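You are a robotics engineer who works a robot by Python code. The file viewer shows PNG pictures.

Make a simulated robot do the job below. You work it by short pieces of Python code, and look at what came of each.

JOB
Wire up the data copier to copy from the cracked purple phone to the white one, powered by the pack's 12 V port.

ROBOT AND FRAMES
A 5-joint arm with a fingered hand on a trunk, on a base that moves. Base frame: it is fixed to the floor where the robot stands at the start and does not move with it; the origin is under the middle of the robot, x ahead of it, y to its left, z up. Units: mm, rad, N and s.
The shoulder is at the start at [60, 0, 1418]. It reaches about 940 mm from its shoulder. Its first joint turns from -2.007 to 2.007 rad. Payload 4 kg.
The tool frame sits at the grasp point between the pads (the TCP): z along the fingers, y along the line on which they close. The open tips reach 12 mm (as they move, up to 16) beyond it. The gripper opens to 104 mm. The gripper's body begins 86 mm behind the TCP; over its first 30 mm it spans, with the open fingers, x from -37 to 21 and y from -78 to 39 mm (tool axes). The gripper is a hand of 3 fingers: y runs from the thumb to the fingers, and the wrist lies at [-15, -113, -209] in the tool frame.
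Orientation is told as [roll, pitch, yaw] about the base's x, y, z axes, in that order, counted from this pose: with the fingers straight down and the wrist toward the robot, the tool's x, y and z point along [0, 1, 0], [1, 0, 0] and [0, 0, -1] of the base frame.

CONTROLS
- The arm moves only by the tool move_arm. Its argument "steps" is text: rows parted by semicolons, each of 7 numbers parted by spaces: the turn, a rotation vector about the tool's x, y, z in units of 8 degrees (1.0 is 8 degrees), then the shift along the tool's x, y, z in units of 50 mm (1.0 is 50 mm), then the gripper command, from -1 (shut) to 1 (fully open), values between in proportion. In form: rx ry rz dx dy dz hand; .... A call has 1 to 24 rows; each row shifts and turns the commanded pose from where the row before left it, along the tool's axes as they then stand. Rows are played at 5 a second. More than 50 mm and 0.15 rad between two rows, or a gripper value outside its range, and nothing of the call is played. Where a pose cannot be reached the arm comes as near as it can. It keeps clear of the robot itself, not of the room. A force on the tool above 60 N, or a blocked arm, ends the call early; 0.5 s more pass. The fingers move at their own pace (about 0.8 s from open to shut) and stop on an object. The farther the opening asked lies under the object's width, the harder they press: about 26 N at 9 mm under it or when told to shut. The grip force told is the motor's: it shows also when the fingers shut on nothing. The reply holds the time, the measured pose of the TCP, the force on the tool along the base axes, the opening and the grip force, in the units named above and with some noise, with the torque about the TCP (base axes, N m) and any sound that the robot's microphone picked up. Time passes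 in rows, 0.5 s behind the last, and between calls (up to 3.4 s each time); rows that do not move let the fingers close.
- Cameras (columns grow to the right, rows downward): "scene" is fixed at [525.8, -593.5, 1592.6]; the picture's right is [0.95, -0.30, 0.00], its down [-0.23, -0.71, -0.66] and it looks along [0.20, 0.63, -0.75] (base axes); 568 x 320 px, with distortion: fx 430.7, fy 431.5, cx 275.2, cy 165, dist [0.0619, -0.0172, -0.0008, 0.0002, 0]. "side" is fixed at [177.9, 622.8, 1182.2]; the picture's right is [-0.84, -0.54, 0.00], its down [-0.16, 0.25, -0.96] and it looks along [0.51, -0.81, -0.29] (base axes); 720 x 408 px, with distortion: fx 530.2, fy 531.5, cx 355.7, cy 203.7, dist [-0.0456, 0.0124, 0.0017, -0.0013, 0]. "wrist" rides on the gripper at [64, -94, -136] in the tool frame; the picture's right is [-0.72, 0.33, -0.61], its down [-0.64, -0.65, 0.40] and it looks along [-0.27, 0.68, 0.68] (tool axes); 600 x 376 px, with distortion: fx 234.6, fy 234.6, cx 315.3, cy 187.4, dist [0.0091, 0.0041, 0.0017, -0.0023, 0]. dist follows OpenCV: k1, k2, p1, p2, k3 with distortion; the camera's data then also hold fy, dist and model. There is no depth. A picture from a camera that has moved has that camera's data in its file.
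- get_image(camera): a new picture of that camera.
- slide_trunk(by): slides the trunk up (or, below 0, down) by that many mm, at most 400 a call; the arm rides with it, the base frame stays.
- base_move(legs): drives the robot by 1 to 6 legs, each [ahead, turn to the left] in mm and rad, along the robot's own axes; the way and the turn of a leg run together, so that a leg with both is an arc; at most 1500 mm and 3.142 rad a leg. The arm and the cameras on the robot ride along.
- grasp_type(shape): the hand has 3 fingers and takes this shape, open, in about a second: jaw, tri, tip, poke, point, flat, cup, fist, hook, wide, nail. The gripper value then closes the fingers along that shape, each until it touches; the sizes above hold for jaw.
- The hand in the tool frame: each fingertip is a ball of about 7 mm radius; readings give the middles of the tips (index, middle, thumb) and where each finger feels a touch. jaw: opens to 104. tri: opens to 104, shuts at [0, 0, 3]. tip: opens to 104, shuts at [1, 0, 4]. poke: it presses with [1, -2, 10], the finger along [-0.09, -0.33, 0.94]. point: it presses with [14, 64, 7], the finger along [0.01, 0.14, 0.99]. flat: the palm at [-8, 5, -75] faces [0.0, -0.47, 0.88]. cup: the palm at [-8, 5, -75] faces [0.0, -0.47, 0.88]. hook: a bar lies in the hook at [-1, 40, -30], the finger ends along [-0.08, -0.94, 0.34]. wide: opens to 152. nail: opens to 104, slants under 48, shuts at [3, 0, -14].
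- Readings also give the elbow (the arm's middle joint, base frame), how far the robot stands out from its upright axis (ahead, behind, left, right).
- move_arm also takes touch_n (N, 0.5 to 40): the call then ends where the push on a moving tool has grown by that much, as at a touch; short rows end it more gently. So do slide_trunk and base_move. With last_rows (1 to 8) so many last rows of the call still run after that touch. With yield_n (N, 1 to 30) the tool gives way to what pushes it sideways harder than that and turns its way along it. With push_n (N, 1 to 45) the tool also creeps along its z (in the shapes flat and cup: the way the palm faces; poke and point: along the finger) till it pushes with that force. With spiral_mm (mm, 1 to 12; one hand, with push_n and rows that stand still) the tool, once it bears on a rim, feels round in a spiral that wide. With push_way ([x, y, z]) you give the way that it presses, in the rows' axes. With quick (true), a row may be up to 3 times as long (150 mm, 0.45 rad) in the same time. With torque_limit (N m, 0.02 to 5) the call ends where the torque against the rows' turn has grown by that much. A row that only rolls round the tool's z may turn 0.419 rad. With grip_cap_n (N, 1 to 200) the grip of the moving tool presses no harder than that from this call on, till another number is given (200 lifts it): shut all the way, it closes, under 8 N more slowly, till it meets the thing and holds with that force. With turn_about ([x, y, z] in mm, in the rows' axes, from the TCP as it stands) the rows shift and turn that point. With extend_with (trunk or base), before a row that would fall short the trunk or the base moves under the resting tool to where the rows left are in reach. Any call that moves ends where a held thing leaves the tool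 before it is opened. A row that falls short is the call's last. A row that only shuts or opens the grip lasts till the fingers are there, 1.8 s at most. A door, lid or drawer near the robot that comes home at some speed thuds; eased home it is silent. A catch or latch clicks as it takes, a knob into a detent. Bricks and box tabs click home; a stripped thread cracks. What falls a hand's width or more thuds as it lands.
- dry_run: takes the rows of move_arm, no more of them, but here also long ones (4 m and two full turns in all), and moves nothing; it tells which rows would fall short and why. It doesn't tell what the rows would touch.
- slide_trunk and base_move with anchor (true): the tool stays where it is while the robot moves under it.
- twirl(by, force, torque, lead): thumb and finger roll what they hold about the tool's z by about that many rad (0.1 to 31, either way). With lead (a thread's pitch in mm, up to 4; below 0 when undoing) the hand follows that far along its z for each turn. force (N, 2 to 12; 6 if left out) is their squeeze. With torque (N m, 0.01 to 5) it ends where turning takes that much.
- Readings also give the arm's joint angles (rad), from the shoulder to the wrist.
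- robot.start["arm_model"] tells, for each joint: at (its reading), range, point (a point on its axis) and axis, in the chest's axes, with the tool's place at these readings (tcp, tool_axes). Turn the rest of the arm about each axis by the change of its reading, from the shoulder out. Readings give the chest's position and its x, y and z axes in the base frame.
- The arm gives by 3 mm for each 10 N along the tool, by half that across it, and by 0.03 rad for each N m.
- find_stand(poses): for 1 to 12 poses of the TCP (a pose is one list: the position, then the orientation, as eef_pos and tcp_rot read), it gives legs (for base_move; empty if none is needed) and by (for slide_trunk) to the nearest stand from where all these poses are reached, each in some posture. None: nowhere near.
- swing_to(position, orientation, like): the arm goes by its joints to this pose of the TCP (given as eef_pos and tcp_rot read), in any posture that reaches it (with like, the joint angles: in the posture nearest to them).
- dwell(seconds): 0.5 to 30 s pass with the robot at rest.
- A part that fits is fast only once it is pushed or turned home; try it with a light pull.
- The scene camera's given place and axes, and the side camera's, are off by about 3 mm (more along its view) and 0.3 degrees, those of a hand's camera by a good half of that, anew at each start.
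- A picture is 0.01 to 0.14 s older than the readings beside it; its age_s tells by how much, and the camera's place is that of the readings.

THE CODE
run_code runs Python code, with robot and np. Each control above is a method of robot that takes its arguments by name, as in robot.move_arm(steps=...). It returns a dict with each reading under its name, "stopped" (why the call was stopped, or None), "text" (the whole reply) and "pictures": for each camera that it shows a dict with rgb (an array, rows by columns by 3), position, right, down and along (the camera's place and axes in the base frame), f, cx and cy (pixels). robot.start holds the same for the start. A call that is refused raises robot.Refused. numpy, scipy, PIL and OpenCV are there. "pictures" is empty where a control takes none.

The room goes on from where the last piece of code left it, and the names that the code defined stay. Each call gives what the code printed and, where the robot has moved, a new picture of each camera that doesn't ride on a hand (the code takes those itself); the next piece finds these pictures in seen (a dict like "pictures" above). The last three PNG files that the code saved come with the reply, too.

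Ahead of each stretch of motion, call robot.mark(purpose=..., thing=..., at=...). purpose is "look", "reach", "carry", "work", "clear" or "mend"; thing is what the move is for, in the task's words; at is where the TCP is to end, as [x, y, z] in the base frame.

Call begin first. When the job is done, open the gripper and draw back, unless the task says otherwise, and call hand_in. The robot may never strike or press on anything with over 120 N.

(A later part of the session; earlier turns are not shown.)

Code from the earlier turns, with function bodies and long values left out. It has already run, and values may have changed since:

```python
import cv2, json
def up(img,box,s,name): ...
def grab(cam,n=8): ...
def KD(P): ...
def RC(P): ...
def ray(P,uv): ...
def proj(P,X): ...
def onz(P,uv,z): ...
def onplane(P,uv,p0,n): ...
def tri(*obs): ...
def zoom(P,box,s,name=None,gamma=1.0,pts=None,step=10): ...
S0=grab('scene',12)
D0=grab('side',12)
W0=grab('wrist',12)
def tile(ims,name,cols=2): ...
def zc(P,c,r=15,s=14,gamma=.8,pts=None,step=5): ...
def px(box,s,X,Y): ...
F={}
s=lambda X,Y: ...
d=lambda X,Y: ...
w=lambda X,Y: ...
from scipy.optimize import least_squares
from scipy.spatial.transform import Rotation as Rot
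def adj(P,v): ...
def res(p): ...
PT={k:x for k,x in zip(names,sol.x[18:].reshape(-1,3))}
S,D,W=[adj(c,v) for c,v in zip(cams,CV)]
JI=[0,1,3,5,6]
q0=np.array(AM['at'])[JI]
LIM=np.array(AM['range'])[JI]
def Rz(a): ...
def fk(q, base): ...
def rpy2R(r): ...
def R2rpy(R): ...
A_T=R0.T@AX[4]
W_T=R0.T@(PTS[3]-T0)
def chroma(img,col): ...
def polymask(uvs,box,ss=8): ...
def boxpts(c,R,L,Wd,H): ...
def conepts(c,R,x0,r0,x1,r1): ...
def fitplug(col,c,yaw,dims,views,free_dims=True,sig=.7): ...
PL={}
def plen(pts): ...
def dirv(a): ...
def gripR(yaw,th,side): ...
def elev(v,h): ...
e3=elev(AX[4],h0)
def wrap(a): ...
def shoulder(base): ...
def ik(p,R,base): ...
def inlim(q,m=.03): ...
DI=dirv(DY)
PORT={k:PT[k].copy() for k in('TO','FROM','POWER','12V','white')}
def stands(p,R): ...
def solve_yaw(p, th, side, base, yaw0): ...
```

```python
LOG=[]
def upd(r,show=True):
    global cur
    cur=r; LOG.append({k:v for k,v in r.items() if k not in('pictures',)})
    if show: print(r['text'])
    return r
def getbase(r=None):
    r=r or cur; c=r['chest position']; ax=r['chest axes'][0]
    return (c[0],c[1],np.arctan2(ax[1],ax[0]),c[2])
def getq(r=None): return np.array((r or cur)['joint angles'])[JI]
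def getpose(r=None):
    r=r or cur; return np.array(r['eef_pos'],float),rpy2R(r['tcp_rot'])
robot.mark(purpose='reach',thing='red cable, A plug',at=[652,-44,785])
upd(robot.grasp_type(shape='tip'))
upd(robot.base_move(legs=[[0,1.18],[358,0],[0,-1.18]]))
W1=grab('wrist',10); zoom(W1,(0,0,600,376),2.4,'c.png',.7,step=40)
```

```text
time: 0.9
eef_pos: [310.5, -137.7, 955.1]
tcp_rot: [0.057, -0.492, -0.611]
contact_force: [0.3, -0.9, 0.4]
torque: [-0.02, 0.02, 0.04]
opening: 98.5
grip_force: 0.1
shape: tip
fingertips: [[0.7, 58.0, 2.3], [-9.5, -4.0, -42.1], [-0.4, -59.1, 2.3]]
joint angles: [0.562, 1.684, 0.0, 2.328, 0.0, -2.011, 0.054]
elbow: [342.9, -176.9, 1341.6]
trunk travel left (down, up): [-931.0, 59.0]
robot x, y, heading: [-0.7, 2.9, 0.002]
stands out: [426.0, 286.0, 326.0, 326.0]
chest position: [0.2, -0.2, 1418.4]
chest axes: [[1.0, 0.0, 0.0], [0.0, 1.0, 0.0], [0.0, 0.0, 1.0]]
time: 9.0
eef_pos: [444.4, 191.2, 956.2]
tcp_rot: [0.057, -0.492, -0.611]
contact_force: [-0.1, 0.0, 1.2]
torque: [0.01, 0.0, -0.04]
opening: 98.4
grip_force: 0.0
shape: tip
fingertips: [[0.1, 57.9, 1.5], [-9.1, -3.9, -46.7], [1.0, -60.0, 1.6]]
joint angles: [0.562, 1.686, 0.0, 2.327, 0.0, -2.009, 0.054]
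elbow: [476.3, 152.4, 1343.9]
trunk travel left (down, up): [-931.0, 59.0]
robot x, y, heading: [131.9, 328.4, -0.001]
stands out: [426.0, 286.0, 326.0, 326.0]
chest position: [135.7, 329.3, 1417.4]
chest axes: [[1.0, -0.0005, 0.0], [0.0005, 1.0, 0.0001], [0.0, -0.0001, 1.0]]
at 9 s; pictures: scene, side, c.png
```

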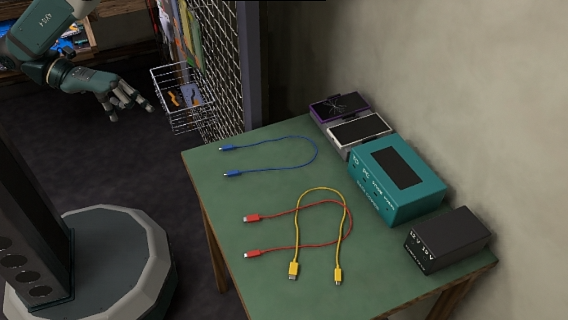

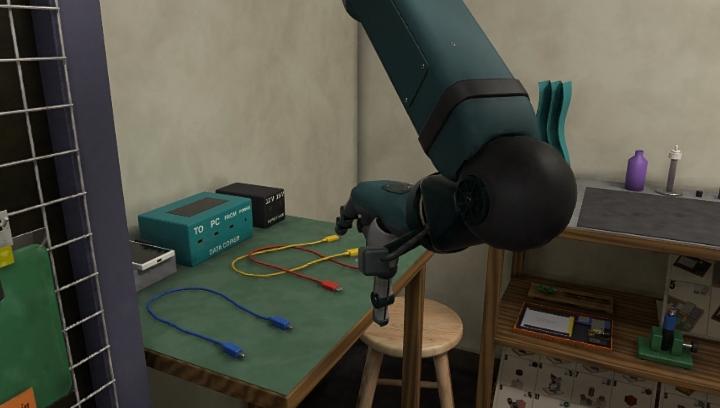

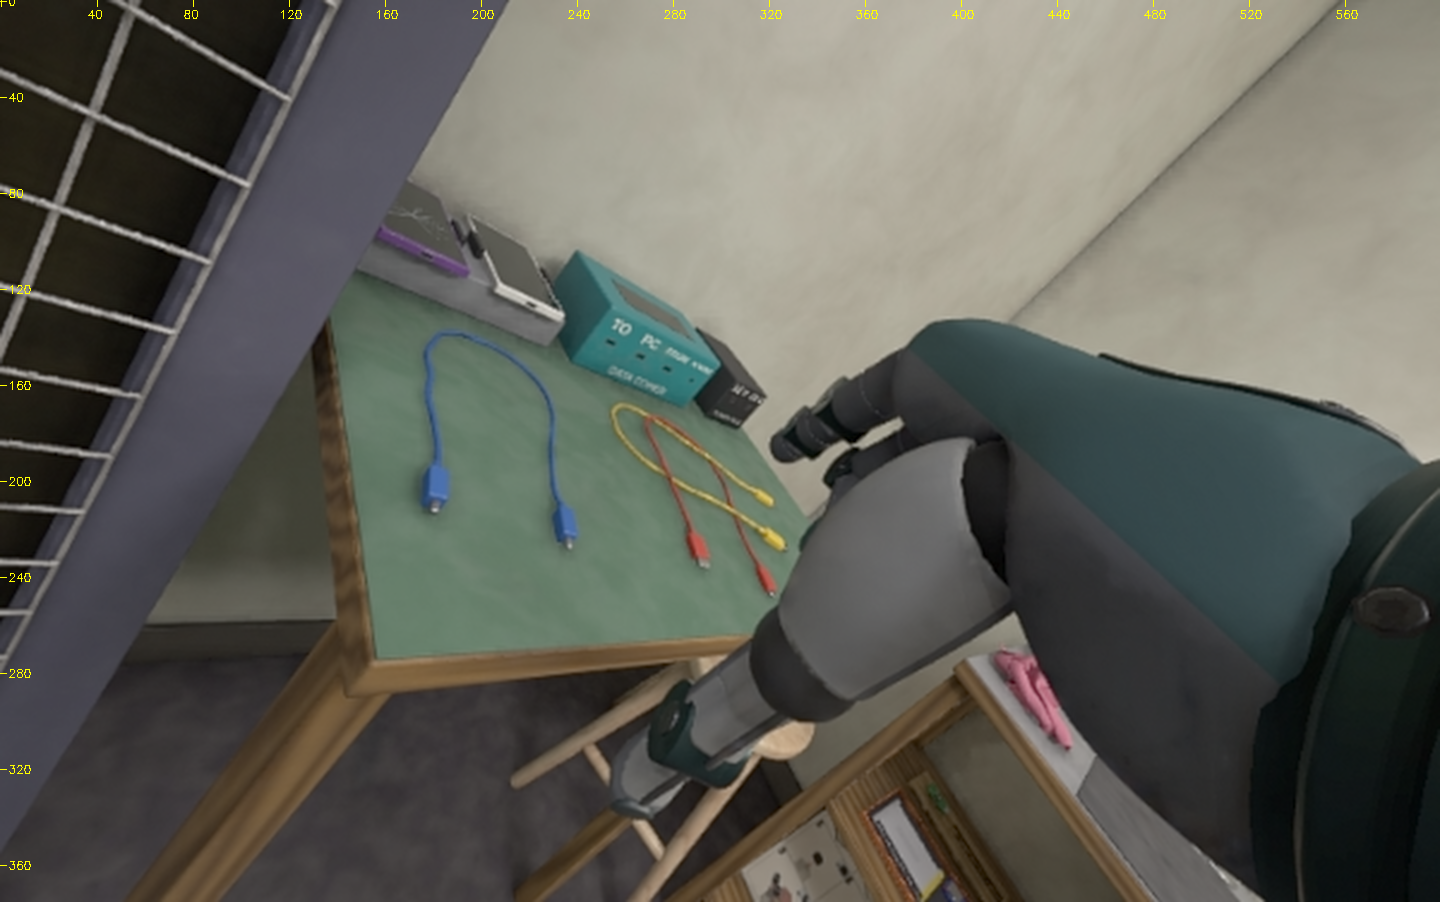

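```python
W1=grab('wrist',30)
zoom(W1,(150,80,330,190),8,'a.png',.7)
zoom(W1,(160,180,340,260),8,'b.png',.7)
print({k:v for k,v in W1.items() if k in('position','right','down','along')})
```

```text
{'position': array([ 356.4,  322.6, 1033.5]), 'right': array([-0.42, -0.63,  0.66]), 'down': array([-0.66, -0.29, -0.7 ]), 'along': array([ 0.63, -0.72, -0.29])}
at 9 s; pictures: a.png, b.png
```

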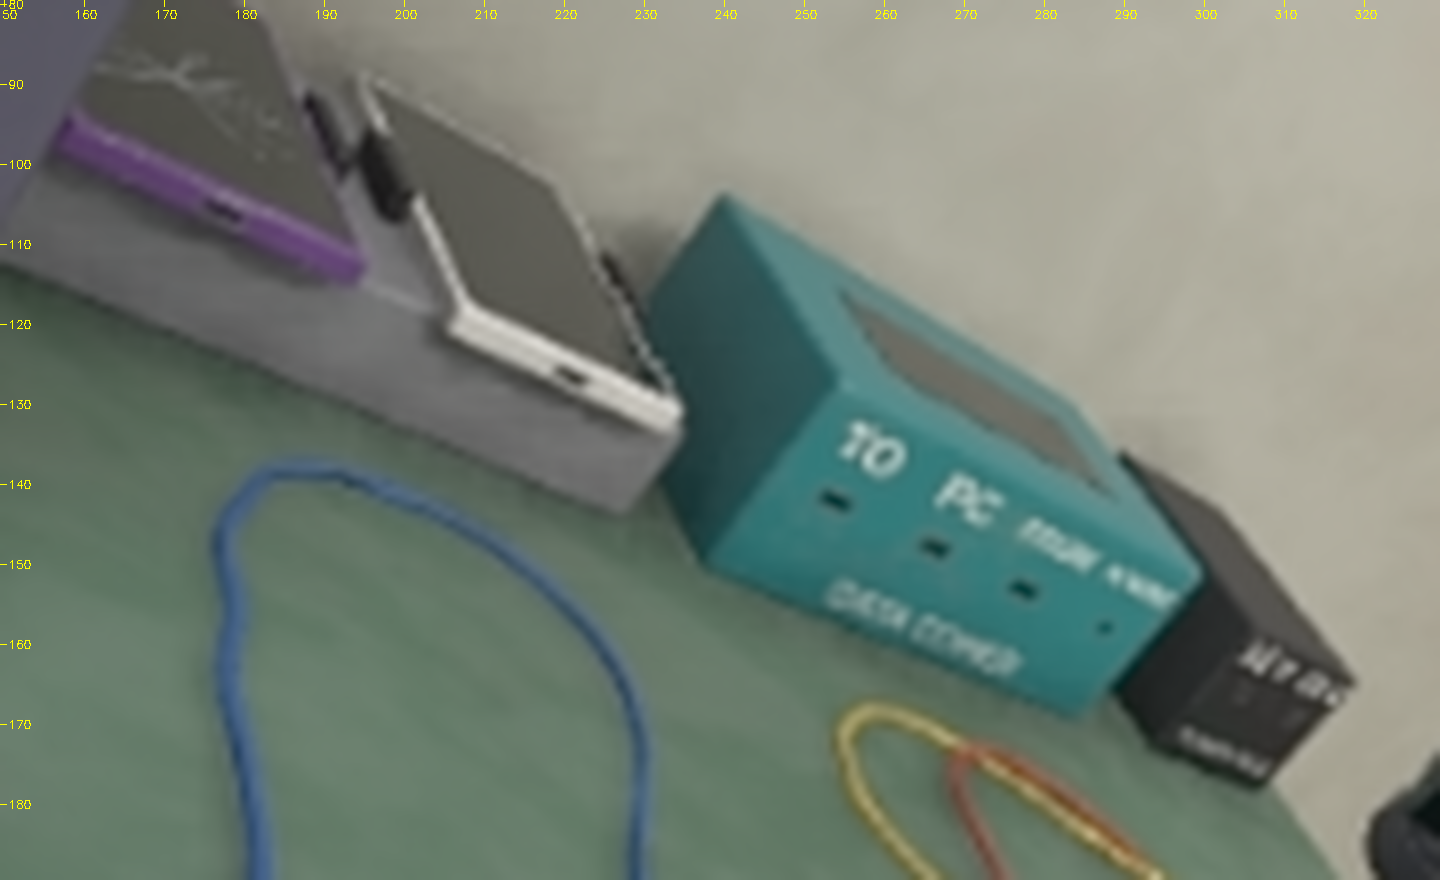

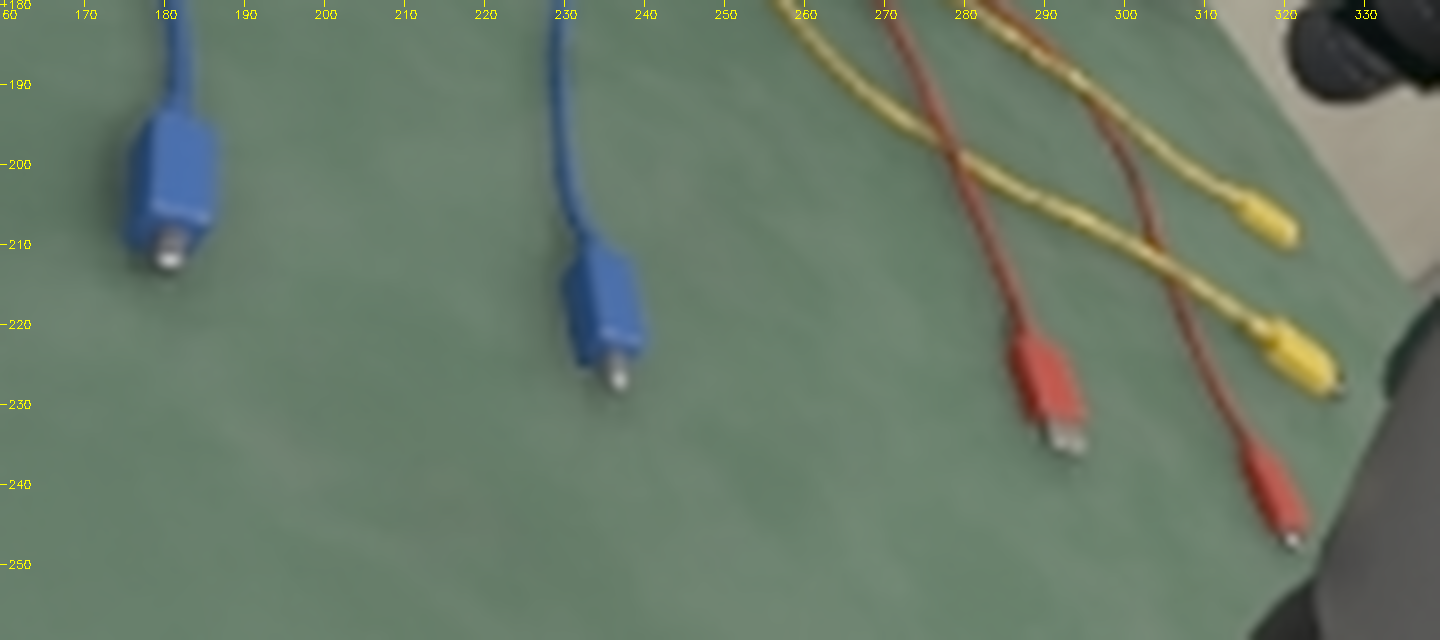

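```python
b1_=(150,80)
for k,p in {'TO':(835,500),'PC':(935,547),'FROM':(1024,589),'POWER':(1105,627),'12V':(1241,694),'white':(570,376),'copTL':(839,382),'copTR':(1205,572),'copBL':(704,567),'copBR':(1080,720),'copTLback':(724,192),'whiteL':(459,310),'whiteR':(683,402)}.items(): F[k].append((W1,px(b1_,8,*p)))
F['purple']=[(W1,px(b1_,8,224,211))]
F['b1'].append((W1,px((160,180),8,186,162))); F['b2'].append((W1,px((160,180),8,612,293))); F['rA'].append((W1,px((160,180),8,1052,378)))
F['tabFL']=[(S0,s(471,396)),(D0,d(574,795)),(W1,w(374,659))]
F['bench']=[(D0,d(976,432)),(W1,w(953,667))]
PT['purple']=PORT['purple']
PORTS=('TO','PC','FROM','POWER','12V','19V','white','purple')
def adjw(P,he,v=np.zeros(6)):
    C=RC(P).T; return adj(P,np.r_[C@he[:3]+v[:3],C@he[3:]+v[3:]])
def BA():
    global PT,S,D,HE,WV
    names=[k for k in F]; wv=[]
    for k in names:
        for P,uv in F[k]:
            if P is not S0 and P is not D0 and not any(P is x for x in wv): wv.append(P)
    n=18+6*len(wv)
    X0=np.array([PT[k] if k in PT else tri(*F[k])[0] for k in names])
    def camsof(p): 
        c={id(S0):adj(S0,p[:6]),id(D0):adj(D0,p[6:12])}
        for i,P in enumerate(wv): c[id(P)]=adjw(P,p[12:18],p[18+6*i:24+6*i])
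        return c
    byc={}
    for j,k in enumerate(names):
        for P,uv in F[k]: byc.setdefault(id(P),[]).append((j,uv[0],uv[1],.17 if k in PORTS else .6))
    byc={c:np.array(v) for c,v in byc.items()}
    def res(p):
        cs=camsof(p); X=p[n:].reshape(-1,3); r=[]
        for i,sc in enumerate((1,1,.6)): r+=list(p[6*i:6*i+3]/(2.5*sc))+list(p[6*i+3:6*i+6]/(np.radians(.25)*sc))
        for i in range(len(wv)): r+=list(p[18+6*i:21+6*i]/.7)+list(p[21+6*i:24+6*i]/.0015)
        for c,o in byc.items(): r+=list(((proj(cs[c],X[o[:,0].astype(int)])-o[:,1:3])/o[:,3:]).ravel())
        Z=dict(zip(names,X))
        r+=[(Z[k][2]-Z['TO'][2])/.1 for k in('PC','FROM','POWER')]+[(Z['12V'][2]-Z['19V'][2])/.2,(Z['white'][2]-Z['purple'][2])/.15,(Z['white']-Z['purple'])@DI/.7]
        r+=[(Z['b1'][2]-Z['b2'][2])/.7,(Z['rA'][2]-Z['yA'][2])/.7,(Z['rC'][2]-Z['yC'][2])/.7,(Z['copTL'][2]-Z['copTRback'][2])/1]
        return np.array(r)
    so=least_squares(res,np.r_[np.zeros(n),X0.ravel()],x_scale='jac',loss='soft_l1',max_nfev=60)
    cs=camsof(so.x); S,D=cs[id(S0)],cs[id(D0)]; HE=so.x[12:18]; WV=cs
    PT=dict(zip(names,so.x[n:].reshape(-1,3)))
    print('cost',so.cost,'HE',HE[:3],np.degrees(HE[3:])); print([(so.x[18+6*i:21+6*i].round(1).tolist(),np.degrees(so.x[21+6*i:24+6*i]).round(2).tolist()) for i in range(len(wv))])
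BA()
for k in PT: print(k,PT[k])
W1c=WV[id(W1)]
def vint(Pa,ua,Pb,ub):
    o1,d1=ray(Pa,ua);o2,d2=ray(Pb,ub); t=np.linalg.solve(np.array([d1[:2],-d2[:2]]).T,(o2-o1)[:2]); return (o1+t[0]*d1).round()
for ps in [(617,20),(637,340),(628,20),(653,335),(675,20),(682,325)]: print(ps,vint(S,s(*ps),W1c,w(330,318)),vint(S,s(*ps),D,d(252,470)),vint(S,s(*ps),W1c,w(210,262)))
```

```text
cost 30.544334561405357 HE [ 0.11  0.38 -0.25] [ 0.02 -0.13  0.12]
[([0.0, -0.2, 0.3], [0.05, -0.07, -0.02]), ([-0.1, 0.2, -0.3], [-0.01, 0.04, 0.04])]
TO [914.27   0.32 823.33]
PC [919.49 -45.25 823.32]
FROM [924.85 -91.07 823.33]
POWER [ 929.87 -136.69  823.33]
12V [ 940.05 -226.94  822.73]
19V [ 944.66 -267.11  822.77]
white [902.89 100.72 823.53]
copTL [913.91  23.9  861.31]
copTR [ 935.47 -161.1   861.86]
copBL [912.54  24.77 780.56]
copBR [ 935.64 -161.7   779.24]
copTRback [1059.39 -145.98  861.94]
copTLback [1037.74   38.94  862.09]
packTL [ 940.69 -207.93  851.79]
packTR [ 950.5  -285.85  851.12]
packBL [ 939.58 -208.15  780.13]
packBR [ 949.63 -285.16  779.13]
whiteL [900.8  136.31 827.65]
whiteR [907.25  64.4  829.22]
b1 [647.18 188.17 789.79]
b2 [638.88  99.3  789.84]
rA [649.39 -42.69 787.73]
rC [ 626.99 -130.41  785.75]
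yA [ 693.86 -190.57  787.8 ]
yC [ 776.27 -230.69  785.78]
tabFL [530.34 217.52 777.27]
purple [891.67 199.28 823.55]
bench [ 610.68 -747.96  714.08]
(617, 20) [ 716.  264. 1121.] [ 719.  275. 1115.] [ 728.  316. 1092.]
(637, 340) [713. 264. 758.] [716. 276. 746.] [724. 316. 708.]
(628, 20) [ 725.  262. 1120.] [ 727.  269. 1116.] [ 737.  315. 1091.]
(653, 335) [730. 261. 763.] [731. 266. 759.] [743. 315. 711.]
(675, 20) [ 764.  256. 1117.] [ 761.  247. 1122.] [ 780.  315. 1084.]
(682, 325) [761. 256. 774.] [759. 248. 781.] [778. 315. 717.]
at 9 s; pictures: none, as the robot has not moved
```

```python
F.pop('bench');PT.pop('bench');ZT=778.8
from scipy.interpolate import CubicSpline, PchipInterpolator
def gval(wd): return float(np.clip(-1+2*wd/104,-1,1))
def mkrows(poses,grips,start=None):
    p,R=start or getpose(); rows=[]
    for (p1,R1),g in zip(poses,grips):
        rv=Rot.from_matrix(R.T@R1).as_rotvec()/np.radians(8); dp=R.T@(p1-p)/50
        rows.append(' '.join('%.4f'%v for v in [*rv,*dp,g])); p,R=p1,R1
    return rows
def timepath(fun,vmax=44,wmax=.135,ease=True,nmin=2):
    t=np.linspace(0,1,300); P=[fun(x) for x in t]
    c=np.r_[0,np.cumsum([max(np.linalg.norm(b[0]-a[0])/vmax,np.linalg.norm(Rot.from_matrix(a[1].T@b[1]).as_rotvec())/wmax)+1e-6 for a,b in zip(P,P[1:])])]
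    n=max(nmin,int(np.ceil(c[-1]+(1.0 if ease else 0)))); wts=np.ones(n)
    if ease and n>2: wts[0]=.6; wts[-1]=.4
    ts=np.interp(np.cumsum(wts)/wts.sum()*c[-1],c,t)
    return [fun(x) for x in ts],ts
def jpath(qs,base,**k):
    qs=np.array(qs); P=[fk(q,base) for q in qs]
    u=np.r_[0,np.cumsum([np.linalg.norm(b[0]-a[0])/250+np.abs(qb-qa).max()/2+1e-3 for a,b,qa,qb in zip(P,P[1:],qs,qs[1:])])]
    sp=PchipInterpolator(u/u[-1],qs)
    poses,ts=timepath(lambda t:fk(sp(t),base)[:2],**k); return poses,sp(ts)
def q_from(p,pitch,roll,base):
    # TCP position with the roll axis' elevation and the roll angle given
    q=np.array([0,1.4,1.,0,roll]); v=p-shoulder(base); q[0]=wrap(base[2]-np.arctan2(v[1],v[0]))
    def full(x): return np.array([x[0],x[1],x[2],q0[3]+e3-pitch-(x[1]-q0[1])-(x[2]-q0[2]),roll])
    so=least_squares(lambda x:fk(full(x),base)[0]-p,q[:3],bounds=([-3,-1,.02],[3,3,3]))
    if so.cost>.01: print('q_from short',np.sqrt(2*so.cost))
    return full(so.x)
def pitchof(q): return e3-(q[1]-q0[1])-(q[2]-q0[2])-(q[3]-q0[3])
def cpath(vias,base,**k):
    # vias: (position, pitch, roll)
    V=np.array([[*p,a,b] for p,a,b in vias],float)
    u=np.r_[0,np.cumsum(np.linalg.norm(np.diff(V[:,:3],axis=0),axis=1)/250+np.abs(np.diff(V[:,3:],axis=0)).max(1)/2+1e-3)]
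    sp=PchipInterpolator(u/u[-1],V); tt=np.unique(np.r_[np.linspace(0,1,40),u/u[-1]].round(6))
    Q=np.array([q_from(v[:3],v[3],v[4],base) for v in sp(tt)]); sq=CubicSpline(tt,Q)
    poses,ts=timepath(lambda t:fk(sq(t),base)[:2],**k); return poses,sq(ts)
def here(): q=getq(); R=getpose()[1]; q2,_=ik(*getpose(),getbase()); return (getpose()[0],pitchof(q2),q2[4])
def clear(Q,base):
    post=np.array([[728,263],[713,300],[762,258]]); m=1e9
    for q in Q:
        p,R,js=fk(q,base)
        for a,b,r in((js[1],js[2],60),(js[2],js[3],53),(js[3],js[3]+R@A_T*130,45),(p+R@[64,-94,-136],p+R@[64,-94,-136],30),(p,p+R@[0,-50,-90],30)):
            for t in np.linspace(0,1,12): m=min(m,np.linalg.norm((a+(b-a)*t)[:2]-post,axis=1).min()-r)
    return round(m),'lim',np.minimum(Q-LIM[:,0],LIM[:,1]-Q).min(0)
def play(poses,grips,show=True,**k):
    if np.isscalar(grips): grips=[grips]*len(poses)
    rows=mkrows(poses,grips); n=-(-len(rows)//24); m=-(-len(rows)//n)
    for i in range(0,len(rows),m):
        r=upd(robot.move_arm(steps='; '.join(rows[i:i+m]),**k),False)
        if r['stopped']: break
    if show: brief(poses[-1])
    return r
def brief(t=None):
    r=cur; print('t',r['time'],'stop:',r['stopped'],'pos',r['eef_pos'],'F',r['contact_force'],'T',r['torque'],'open',r['opening'],'grip',r['grip_force'],'tips',r['fingertips'],'q',getq(),'chest',r['chest position'])
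    known={'stopped','text','time','eef_pos','tcp_rot','contact_force','torque','opening','grip_force','shape','fingertips','joint angles','elbow','trunk travel left (down, up)','robot x, y, heading','stands out','chest position','chest axes','pictures'}
    for k in r:
        if k not in known: print('  ',k,':',r[k])
    if t is not None:
        p,R=getpose(); print('   err',p-t[0],np.degrees(Rot.from_matrix(R@t[1].T).as_rotvec()))
def arc(b,x,y):
    v=np.array([x-b[0],y-b[1]]); a=wrap(np.arctan2(v[1],v[0])-b[2]); c=np.linalg.norm(v); sg=1
    if abs(a)>np.pi/2: a=wrap(a+np.pi); sg=-1
    return [sg*c*(a/np.sin(a) if abs(a)>1e-4 else 1),2*a]
leg=arc(getbase(),246,296);print(leg)
for z in(1060,1090,1120):
  for th in(42,45,48):
    b=(246,296,leg[1],z); y,q=solve_yaw(PL['rA'][:3],np.radians(th),-1,b,PL['rA'][3]); print(z,th,np.degrees(y-PL['rA'][3]).round(1),q)
for k,dm in [('rA',(28,17,9)),('rC',(28,13,7))]:
    print(fitplug('r',PL[k][:3],PL[k][3],dm,[S,D,WV[id(W0)],W1c]))
poses,Q=jpath([getq(),getq()+[0,-.3,-.5,.9,-.5]],getbase())
r=robot.dry_run(steps='; '.join(mkrows(poses,[1]*len(poses)))); print(r['text'],poses[-1][0]+poses[-1][1]@cur['fingertips'][0])
```

```text
[np.float64(116.87889397955415), np.float64(-0.5854051475502953)]
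1060 42 20.8 [ 0.05  1.36  0.81  1.91 -2.16]
1060 45 19.3 [ 0.04  1.41  0.73  1.98 -2.11]
1060 48 17.9 [ 0.04  1.46  0.64  2.05 -2.07]
1090 42 20.8 [ 0.05  1.44  0.74  1.9  -2.16]
1090 45 19.3 [ 0.04  1.49  0.65  1.97 -2.11]
1090 48 17.9 [ 0.04  1.57  0.52  2.06 -2.07]
1120 42 20.8 [ 0.05  1.53  0.64  1.9  -2.16]
1120 45 19.3 [ 0.04  1.6   0.52  1.99 -2.11]
1120 48 17.9 None
(array([652.25, -44.39, 783.7 ,   3.  ,  30.07,  17.56,   6.14]), np.float32(0.14501421))
(array([ 629.54, -131.35,  783.12,    3.09,   32.55,   12.13,    7.58]), np.float32(0.11016658))
every row is in reach
fingertips at the last pose, as now bent (base frame): [[703.0, 31.0, 949.0], [632.0, 56.0, 976.0], [593.0, 53.0, 912.0]] [702.22  31.24 950.82]
at 9 s; pictures: scene, side
```

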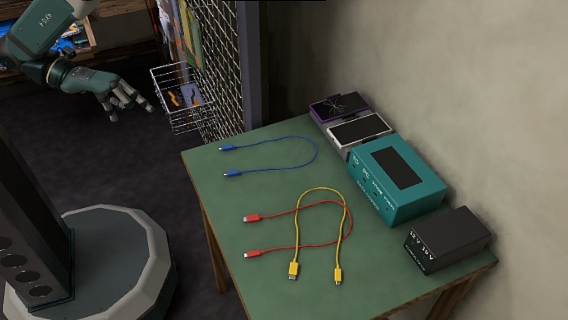

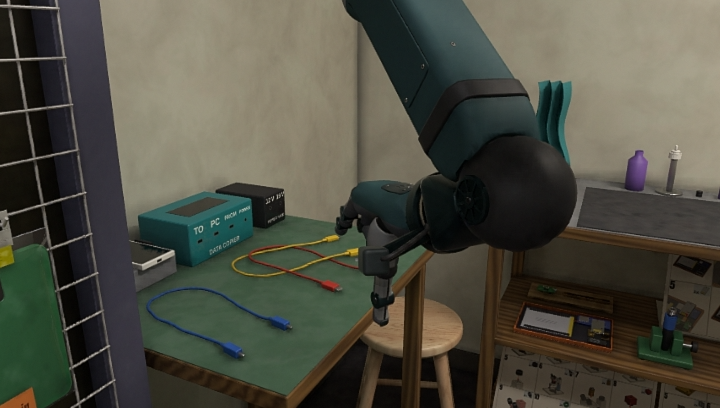

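```python
upd(robot.base_move(legs=[[133,0]]),False); brief()
b=getbase(); bl=(*b[:3],1095)
pg=np.array([*PL['rA'][:2],ZT+7+2.5]); TH=np.radians(42)
y,qg=solve_yaw(pg,TH,-1,bl,PL['rA'][3]); print(np.degrees(y-PL['rA'][3]),qg)
ph=pg+[0,0,45]; y,qh=solve_yaw(ph,TH,-1,bl,y); print(qh)
poses,Q=cpath([here(),(np.array([650,60,1060]),-1.5,-1.0),(ph+[0,0,b[3]-1095],pitchof(qh),qh[4])],b)
print(len(poses),clear(Q,b)); print(np.array([p for p,R in poses]).round()[::3])
print(robot.dry_run(steps='; '.join(mkrows(poses,[1]*len(poses))[:24]))['text'])
```

```text
t 10.6 stop: None pos [577.7, 192.0, 954.4] F [-0.2, -0.6, -1.1] T [0.02, 0.02, 0.03] open 98.4 grip 0.1 tips [[0.1, 57.9, 1.5], [-9.1, -3.9, -46.7], [1.0, -60.0, 1.6]] q [ 0.56  1.69  2.33 -2.01  0.05] chest [268.5, 329.2, 1418.1]
12.266696376118492 [ 0.78  1.64  0.32  2.12 -2.16]
[ 0.78  1.46  0.55  2.07 -2.16]
23 (103, 'lim', array([ 1.18,  1.11,  0.12, -0.06,  0.84]))
[[ 584.  184.  960.]
 [ 613.  145.  990.]
 [ 635.  109. 1019.]
 [ 648.   75. 1047.]
 [ 651.   43. 1075.]
 [ 652.   13. 1102.]
 [ 652.  -15. 1128.]
 [ 653.  -41. 1153.]]
every row is in reach
fingertips at the last pose, as now bent (base frame): [[646.0, 13.0, 1156.0], [689.0, -46.0, 1187.0], [654.0, -105.0, 1157.0]]
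at 11 s; pictures: scene, side
```

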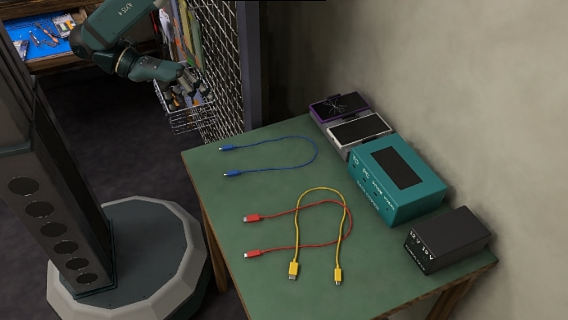

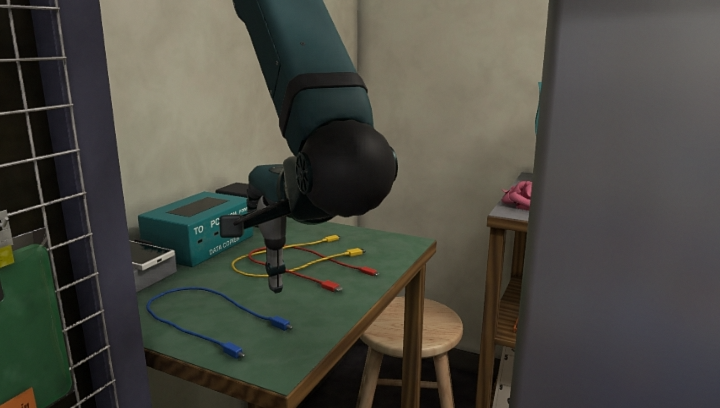

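```python
for hd in(0,-.5,-.8,-1.1,-1.4):
  for th in(32,36,40,44):
    best=None
    for z in range(1020,1160,10):
        y,q=solve_yaw(pg,np.radians(th),-1,(b[0],b[1],hd,z),PL['rA'][3])
        if q is not None and (best is None or abs(q[3])<abs(best[2][3])): best=(z,round(np.degrees(y-PL['rA'][3])),q)
    print(hd,th,best)
S1=grab('scene',4); zoom(S1,(0,100,260,320),4.5,'a.png',.6,step=20,pts=proj(S,[[b[0]+280*np.cos(a),b[1]+280*np.sin(a),z] for a in np.arange(0,6.28,.2618) for z in (200,)]+[[549,216,200],[549,184,200]]))
```

```text
0 32 (1120, 19, array([ 0.78,  1.45,  0.71,  1.81, -2.34]))
0 36 (1100, 16, array([ 0.78,  1.47,  0.64,  1.9 , -2.26]))
0 40 (1070, 13, array([ 0.78,  1.47,  0.58,  2.01, -2.19]))
0 44 (1030, 11, array([ 0.78,  1.45,  0.52,  2.13, -2.13]))
-0.5 32 (1150, 22, array([ 0.23,  1.46,  0.79,  1.72, -2.34]))
-0.5 36 (1130, 19, array([ 0.23,  1.47,  0.74,  1.81, -2.26]))
-0.5 40 (1100, 16, array([ 0.23,  1.45,  0.7 ,  1.9 , -2.19]))
-0.5 44 (1080, 14, array([ 0.23,  1.47,  0.63,  2.  , -2.13]))
-0.8 32 (1150, 24, array([-0.11,  1.45,  0.82,  1.71, -2.34]))
-0.8 36 (1130, 21, array([-0.11,  1.45,  0.76,  1.79, -2.26]))
-0.8 40 (1110, 19, array([-0.11,  1.47,  0.7 ,  1.88, -2.19]))
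-0.8 44 (1080, 16, array([-0.11,  1.46,  0.66,  1.98, -2.13]))
-1.1 32 (1150, 26, array([-0.44,  1.46,  0.78,  1.72, -2.34]))
-1.1 36 (1130, 23, array([-0.45,  1.47,  0.73,  1.81, -2.26]))
-1.1 40 (1100, 21, array([-0.45,  1.46,  0.69,  1.91, -2.19]))
-1.1 44 (1070, 19, array([-0.45,  1.45,  0.65,  2.  , -2.13]))
-1.4 32 (1130, 28, array([-0.77,  1.45,  0.75,  1.77, -2.34]))
-1.4 36 (1110, 25, array([-0.78,  1.46,  0.68,  1.87, -2.26]))
-1.4 40 (1080, 22, array([-0.78,  1.46,  0.63,  1.97, -2.19]))
-1.4 44 (1050, 20, array([-0.78,  1.46,  0.57,  2.07, -2.13]))
at 11 s; pictures: a.png
```

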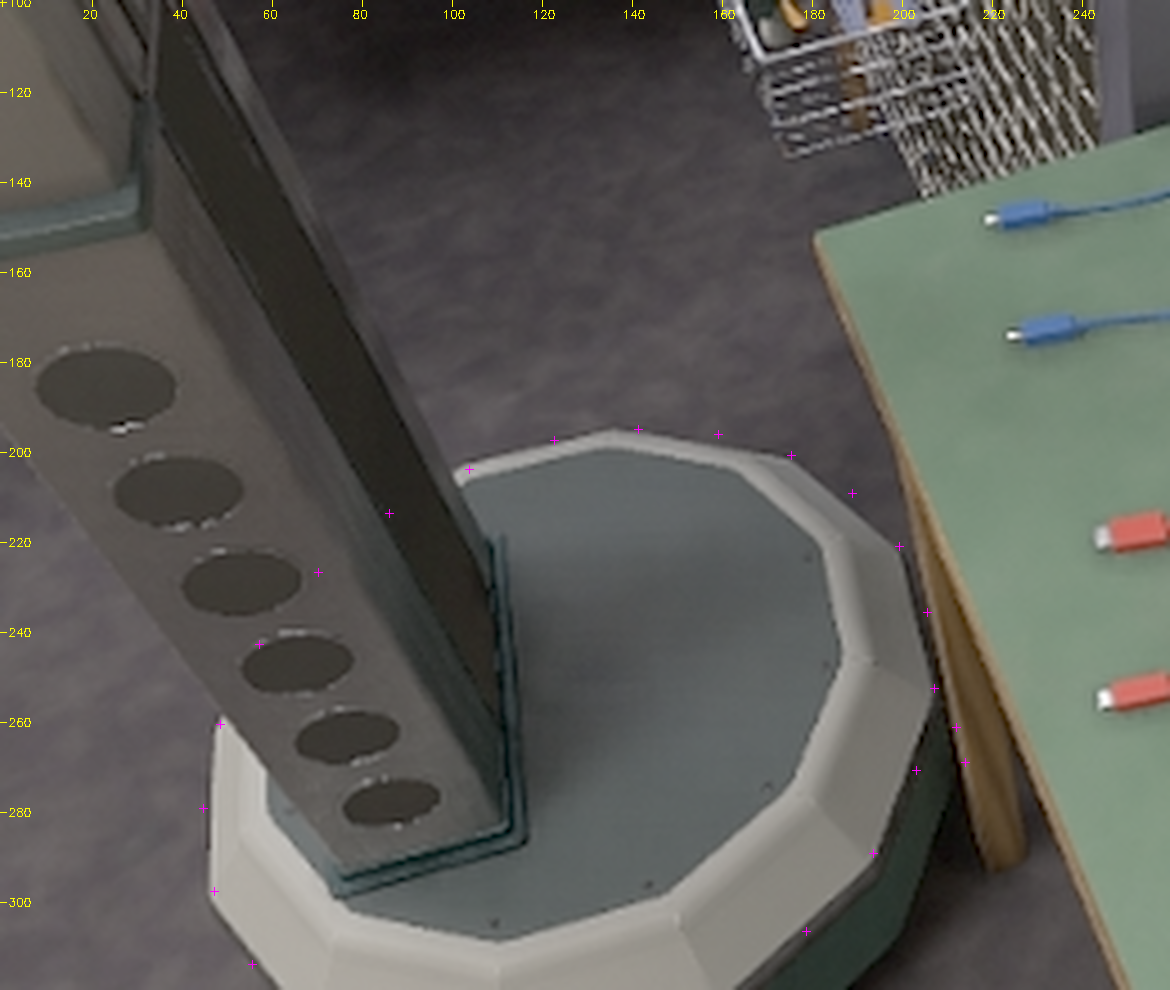

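```python
ZC=1090; bl=(*b[:3],ZC); TH=np.radians(37)
y,qg=solve_yaw(pg,TH,-1,bl,PL['rA'][3]); print(np.degrees(y-PL['rA'][3]),qg)
ph=pg+[0,0,40]; y,qh=solve_yaw(ph,TH,-1,bl,y); print(qh)
poses,Q=cpath([here(),(np.array([650,60,1060]),-1.5,-1.0),(ph+[0,0,b[3]-ZC],pitchof(qh),qh[4])],b)
print(len(poses),clear(Q,b))
robot.mark(purpose='reach',thing='red cable, A plug',at=pg.round().tolist())
play(poses,np.linspace(1,gval(38),len(poses)))
if not cur['stopped']:
    upd(robot.slide_trunk(by=float(ZC-getbase()[3])),False); brief((ph,gripR(y,TH,-1)))
W2=grab('wrist',12); zoom(W2,(0,0,600,376),2.4,'c.png',.7,step=40)
```

```text
15.172796077131133 [ 0.78  1.46  0.63  1.93 -2.24]
[ 0.78  1.36  0.72  1.94 -2.24]
23 (103, 'lim', array([1.17, 1.11, 0.12, 0.06, 0.76]))
t 15.7 stop: None pos [650.8, -45.1, 1159.4] F [0.0, -0.7, -0.7] T [0.05, -0.02, 0.03] open 38.2 grip 0.1 tips [[0.1, 26.1, 4.2], [-9.1, -3.9, -46.7], [-0.2, -27.0, 3.6]] q [ 0.78  1.35  0.73  1.94 -2.25] chest [266.5, 329.1, 1418.0]
   joints allow a turn about the tool's z of : [0.0, 0.0]
   err [-1.76 -0.87  3.  ] [ 0.02 -0.16  0.02]
t 20.5 stop: None pos [650.4, -45.9, 831.5] F [-1.0, 0.0, 0.2] T [-0.02, 0.04, -0.02] open 38.2 grip 0.1 tips [[0.1, 26.1, 4.2], [-9.1, -3.9, -46.7], [-0.2, -27.0, 3.6]] q [ 0.78  1.35  0.73  1.94 -2.24] chest [267.8, 328.7, 1091.6]
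   err [-2.16 -1.67  3.2 ] [ 0.01 -0.04 -0.09]
at 21 s; pictures: scene, side, c.png
```

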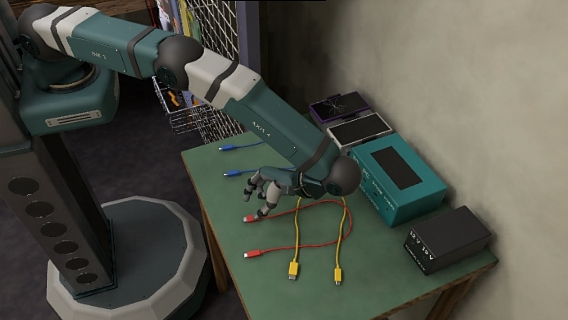

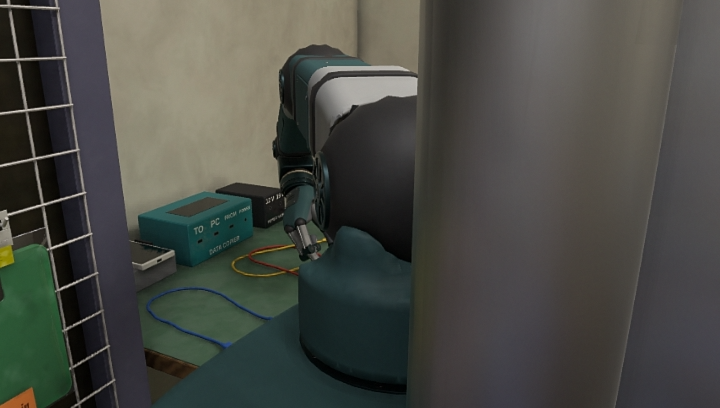

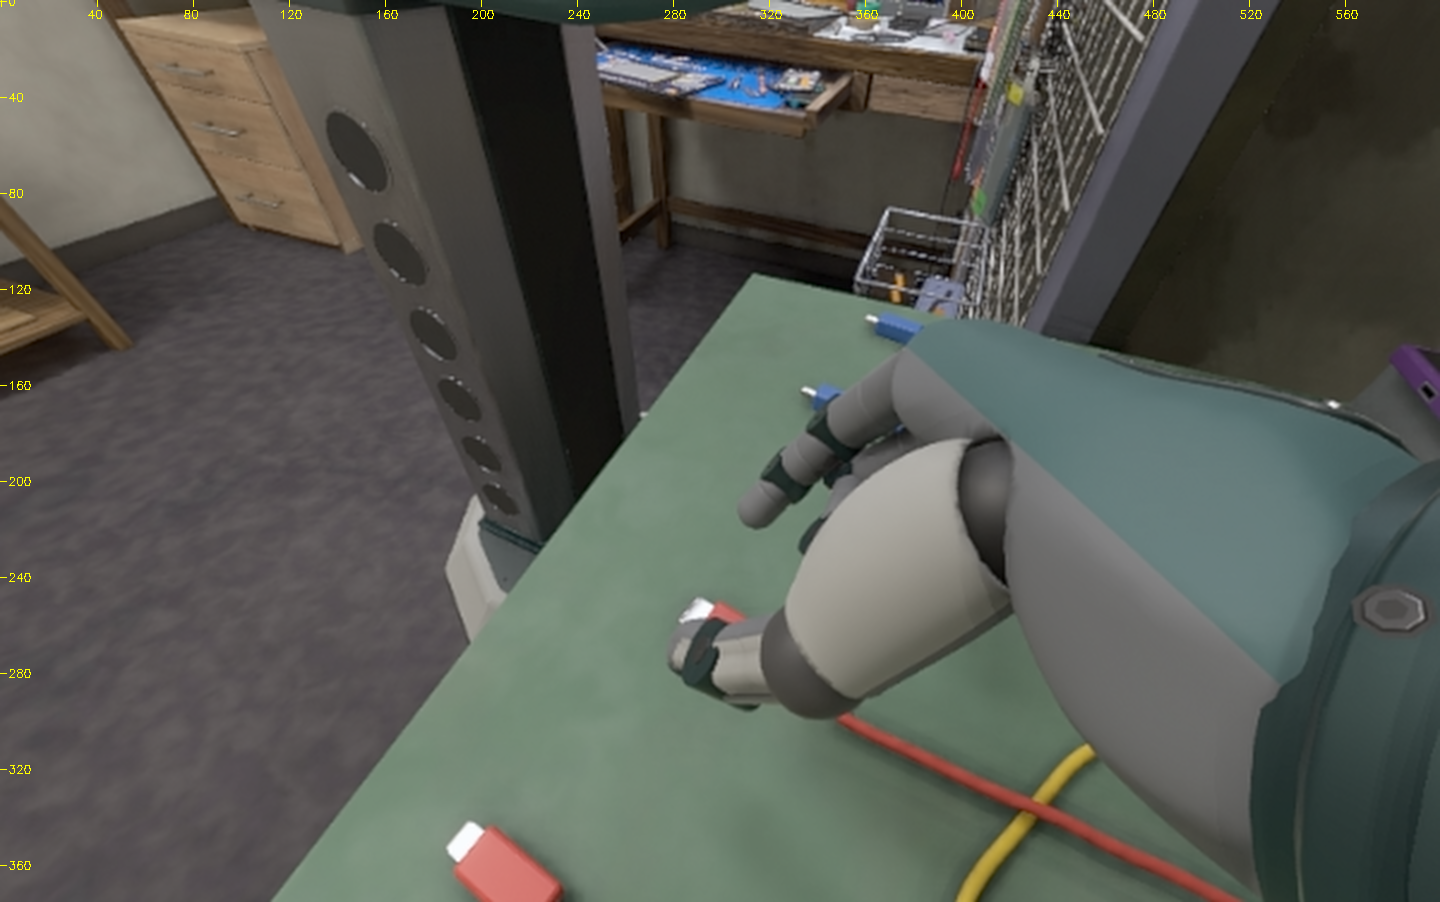

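```python
EDG=[(i,j) for i in range(8) for j in range(i) if bin(i^j).count('1')==1]
def over(P,box,s_,boxes,gamma=.8,pts=None,step=10):
    c=zoom(P,box,s_,gamma=gamma,step=step,pts=pts)
    for B in boxes:
        uv=(proj(P,B)-box[:2]+.5)*s_
        for i,j in EDG: cv2.line(c,tuple(np.round(uv[i]*4).astype(int)),tuple(np.round(uv[j]*4).astype(int)),(0,255,255),1,cv2.LINE_AA,2)
    return c
DIM={'A':(26,17,9,9,12,4.5),'C':(26,13,7,8,8.4,2.6),'B':(26,11,11,9,5.5,5.5)}
def plugboxes(c,R,t):
    L,Wd,H,l,w_,h=DIM[t]; return [boxpts(c,R,L,Wd,H),boxpts(c+R@[L/2+l/2,0,0],R,l,w_,h)]
W2c=adjw(W2,HE)
def tabpose(k,t): return np.array([*PT[k][:2],ZT+DIM[t][2]/2]),Rz(PL[k][3])
S2=adj(grab('scene',6),np.r_[S['position']-S0['position'],Rot.from_matrix(RC(S).T@RC(S0)).as_rotvec()])
tile([over(W2c,(270,235,330,295),11,plugboxes(*tabpose('rA','A'),'A')),over(W2c,(180,316,240,376),11,plugboxes(*tabpose('rC','C'),'C')),
 over(W2c,(330,120,390,180),11,plugboxes(*tabpose('b1','B'),'B')+plugboxes(*tabpose('b2','B'),'B')),over(S2,(235,185,285,235),13,plugboxes(*tabpose('rA','A'),'A'),pts=proj(S2,[getpose()[0]+getpose()[1]@t for t in cur['fingertips']]))],'a.png',2)
zoom(W2c,(560,135,600,185),14,'b.png',.7,pts=proj(W2c,[PT['purple']]))
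```

```text
at 21 s; pictures: a.png, b.png
```

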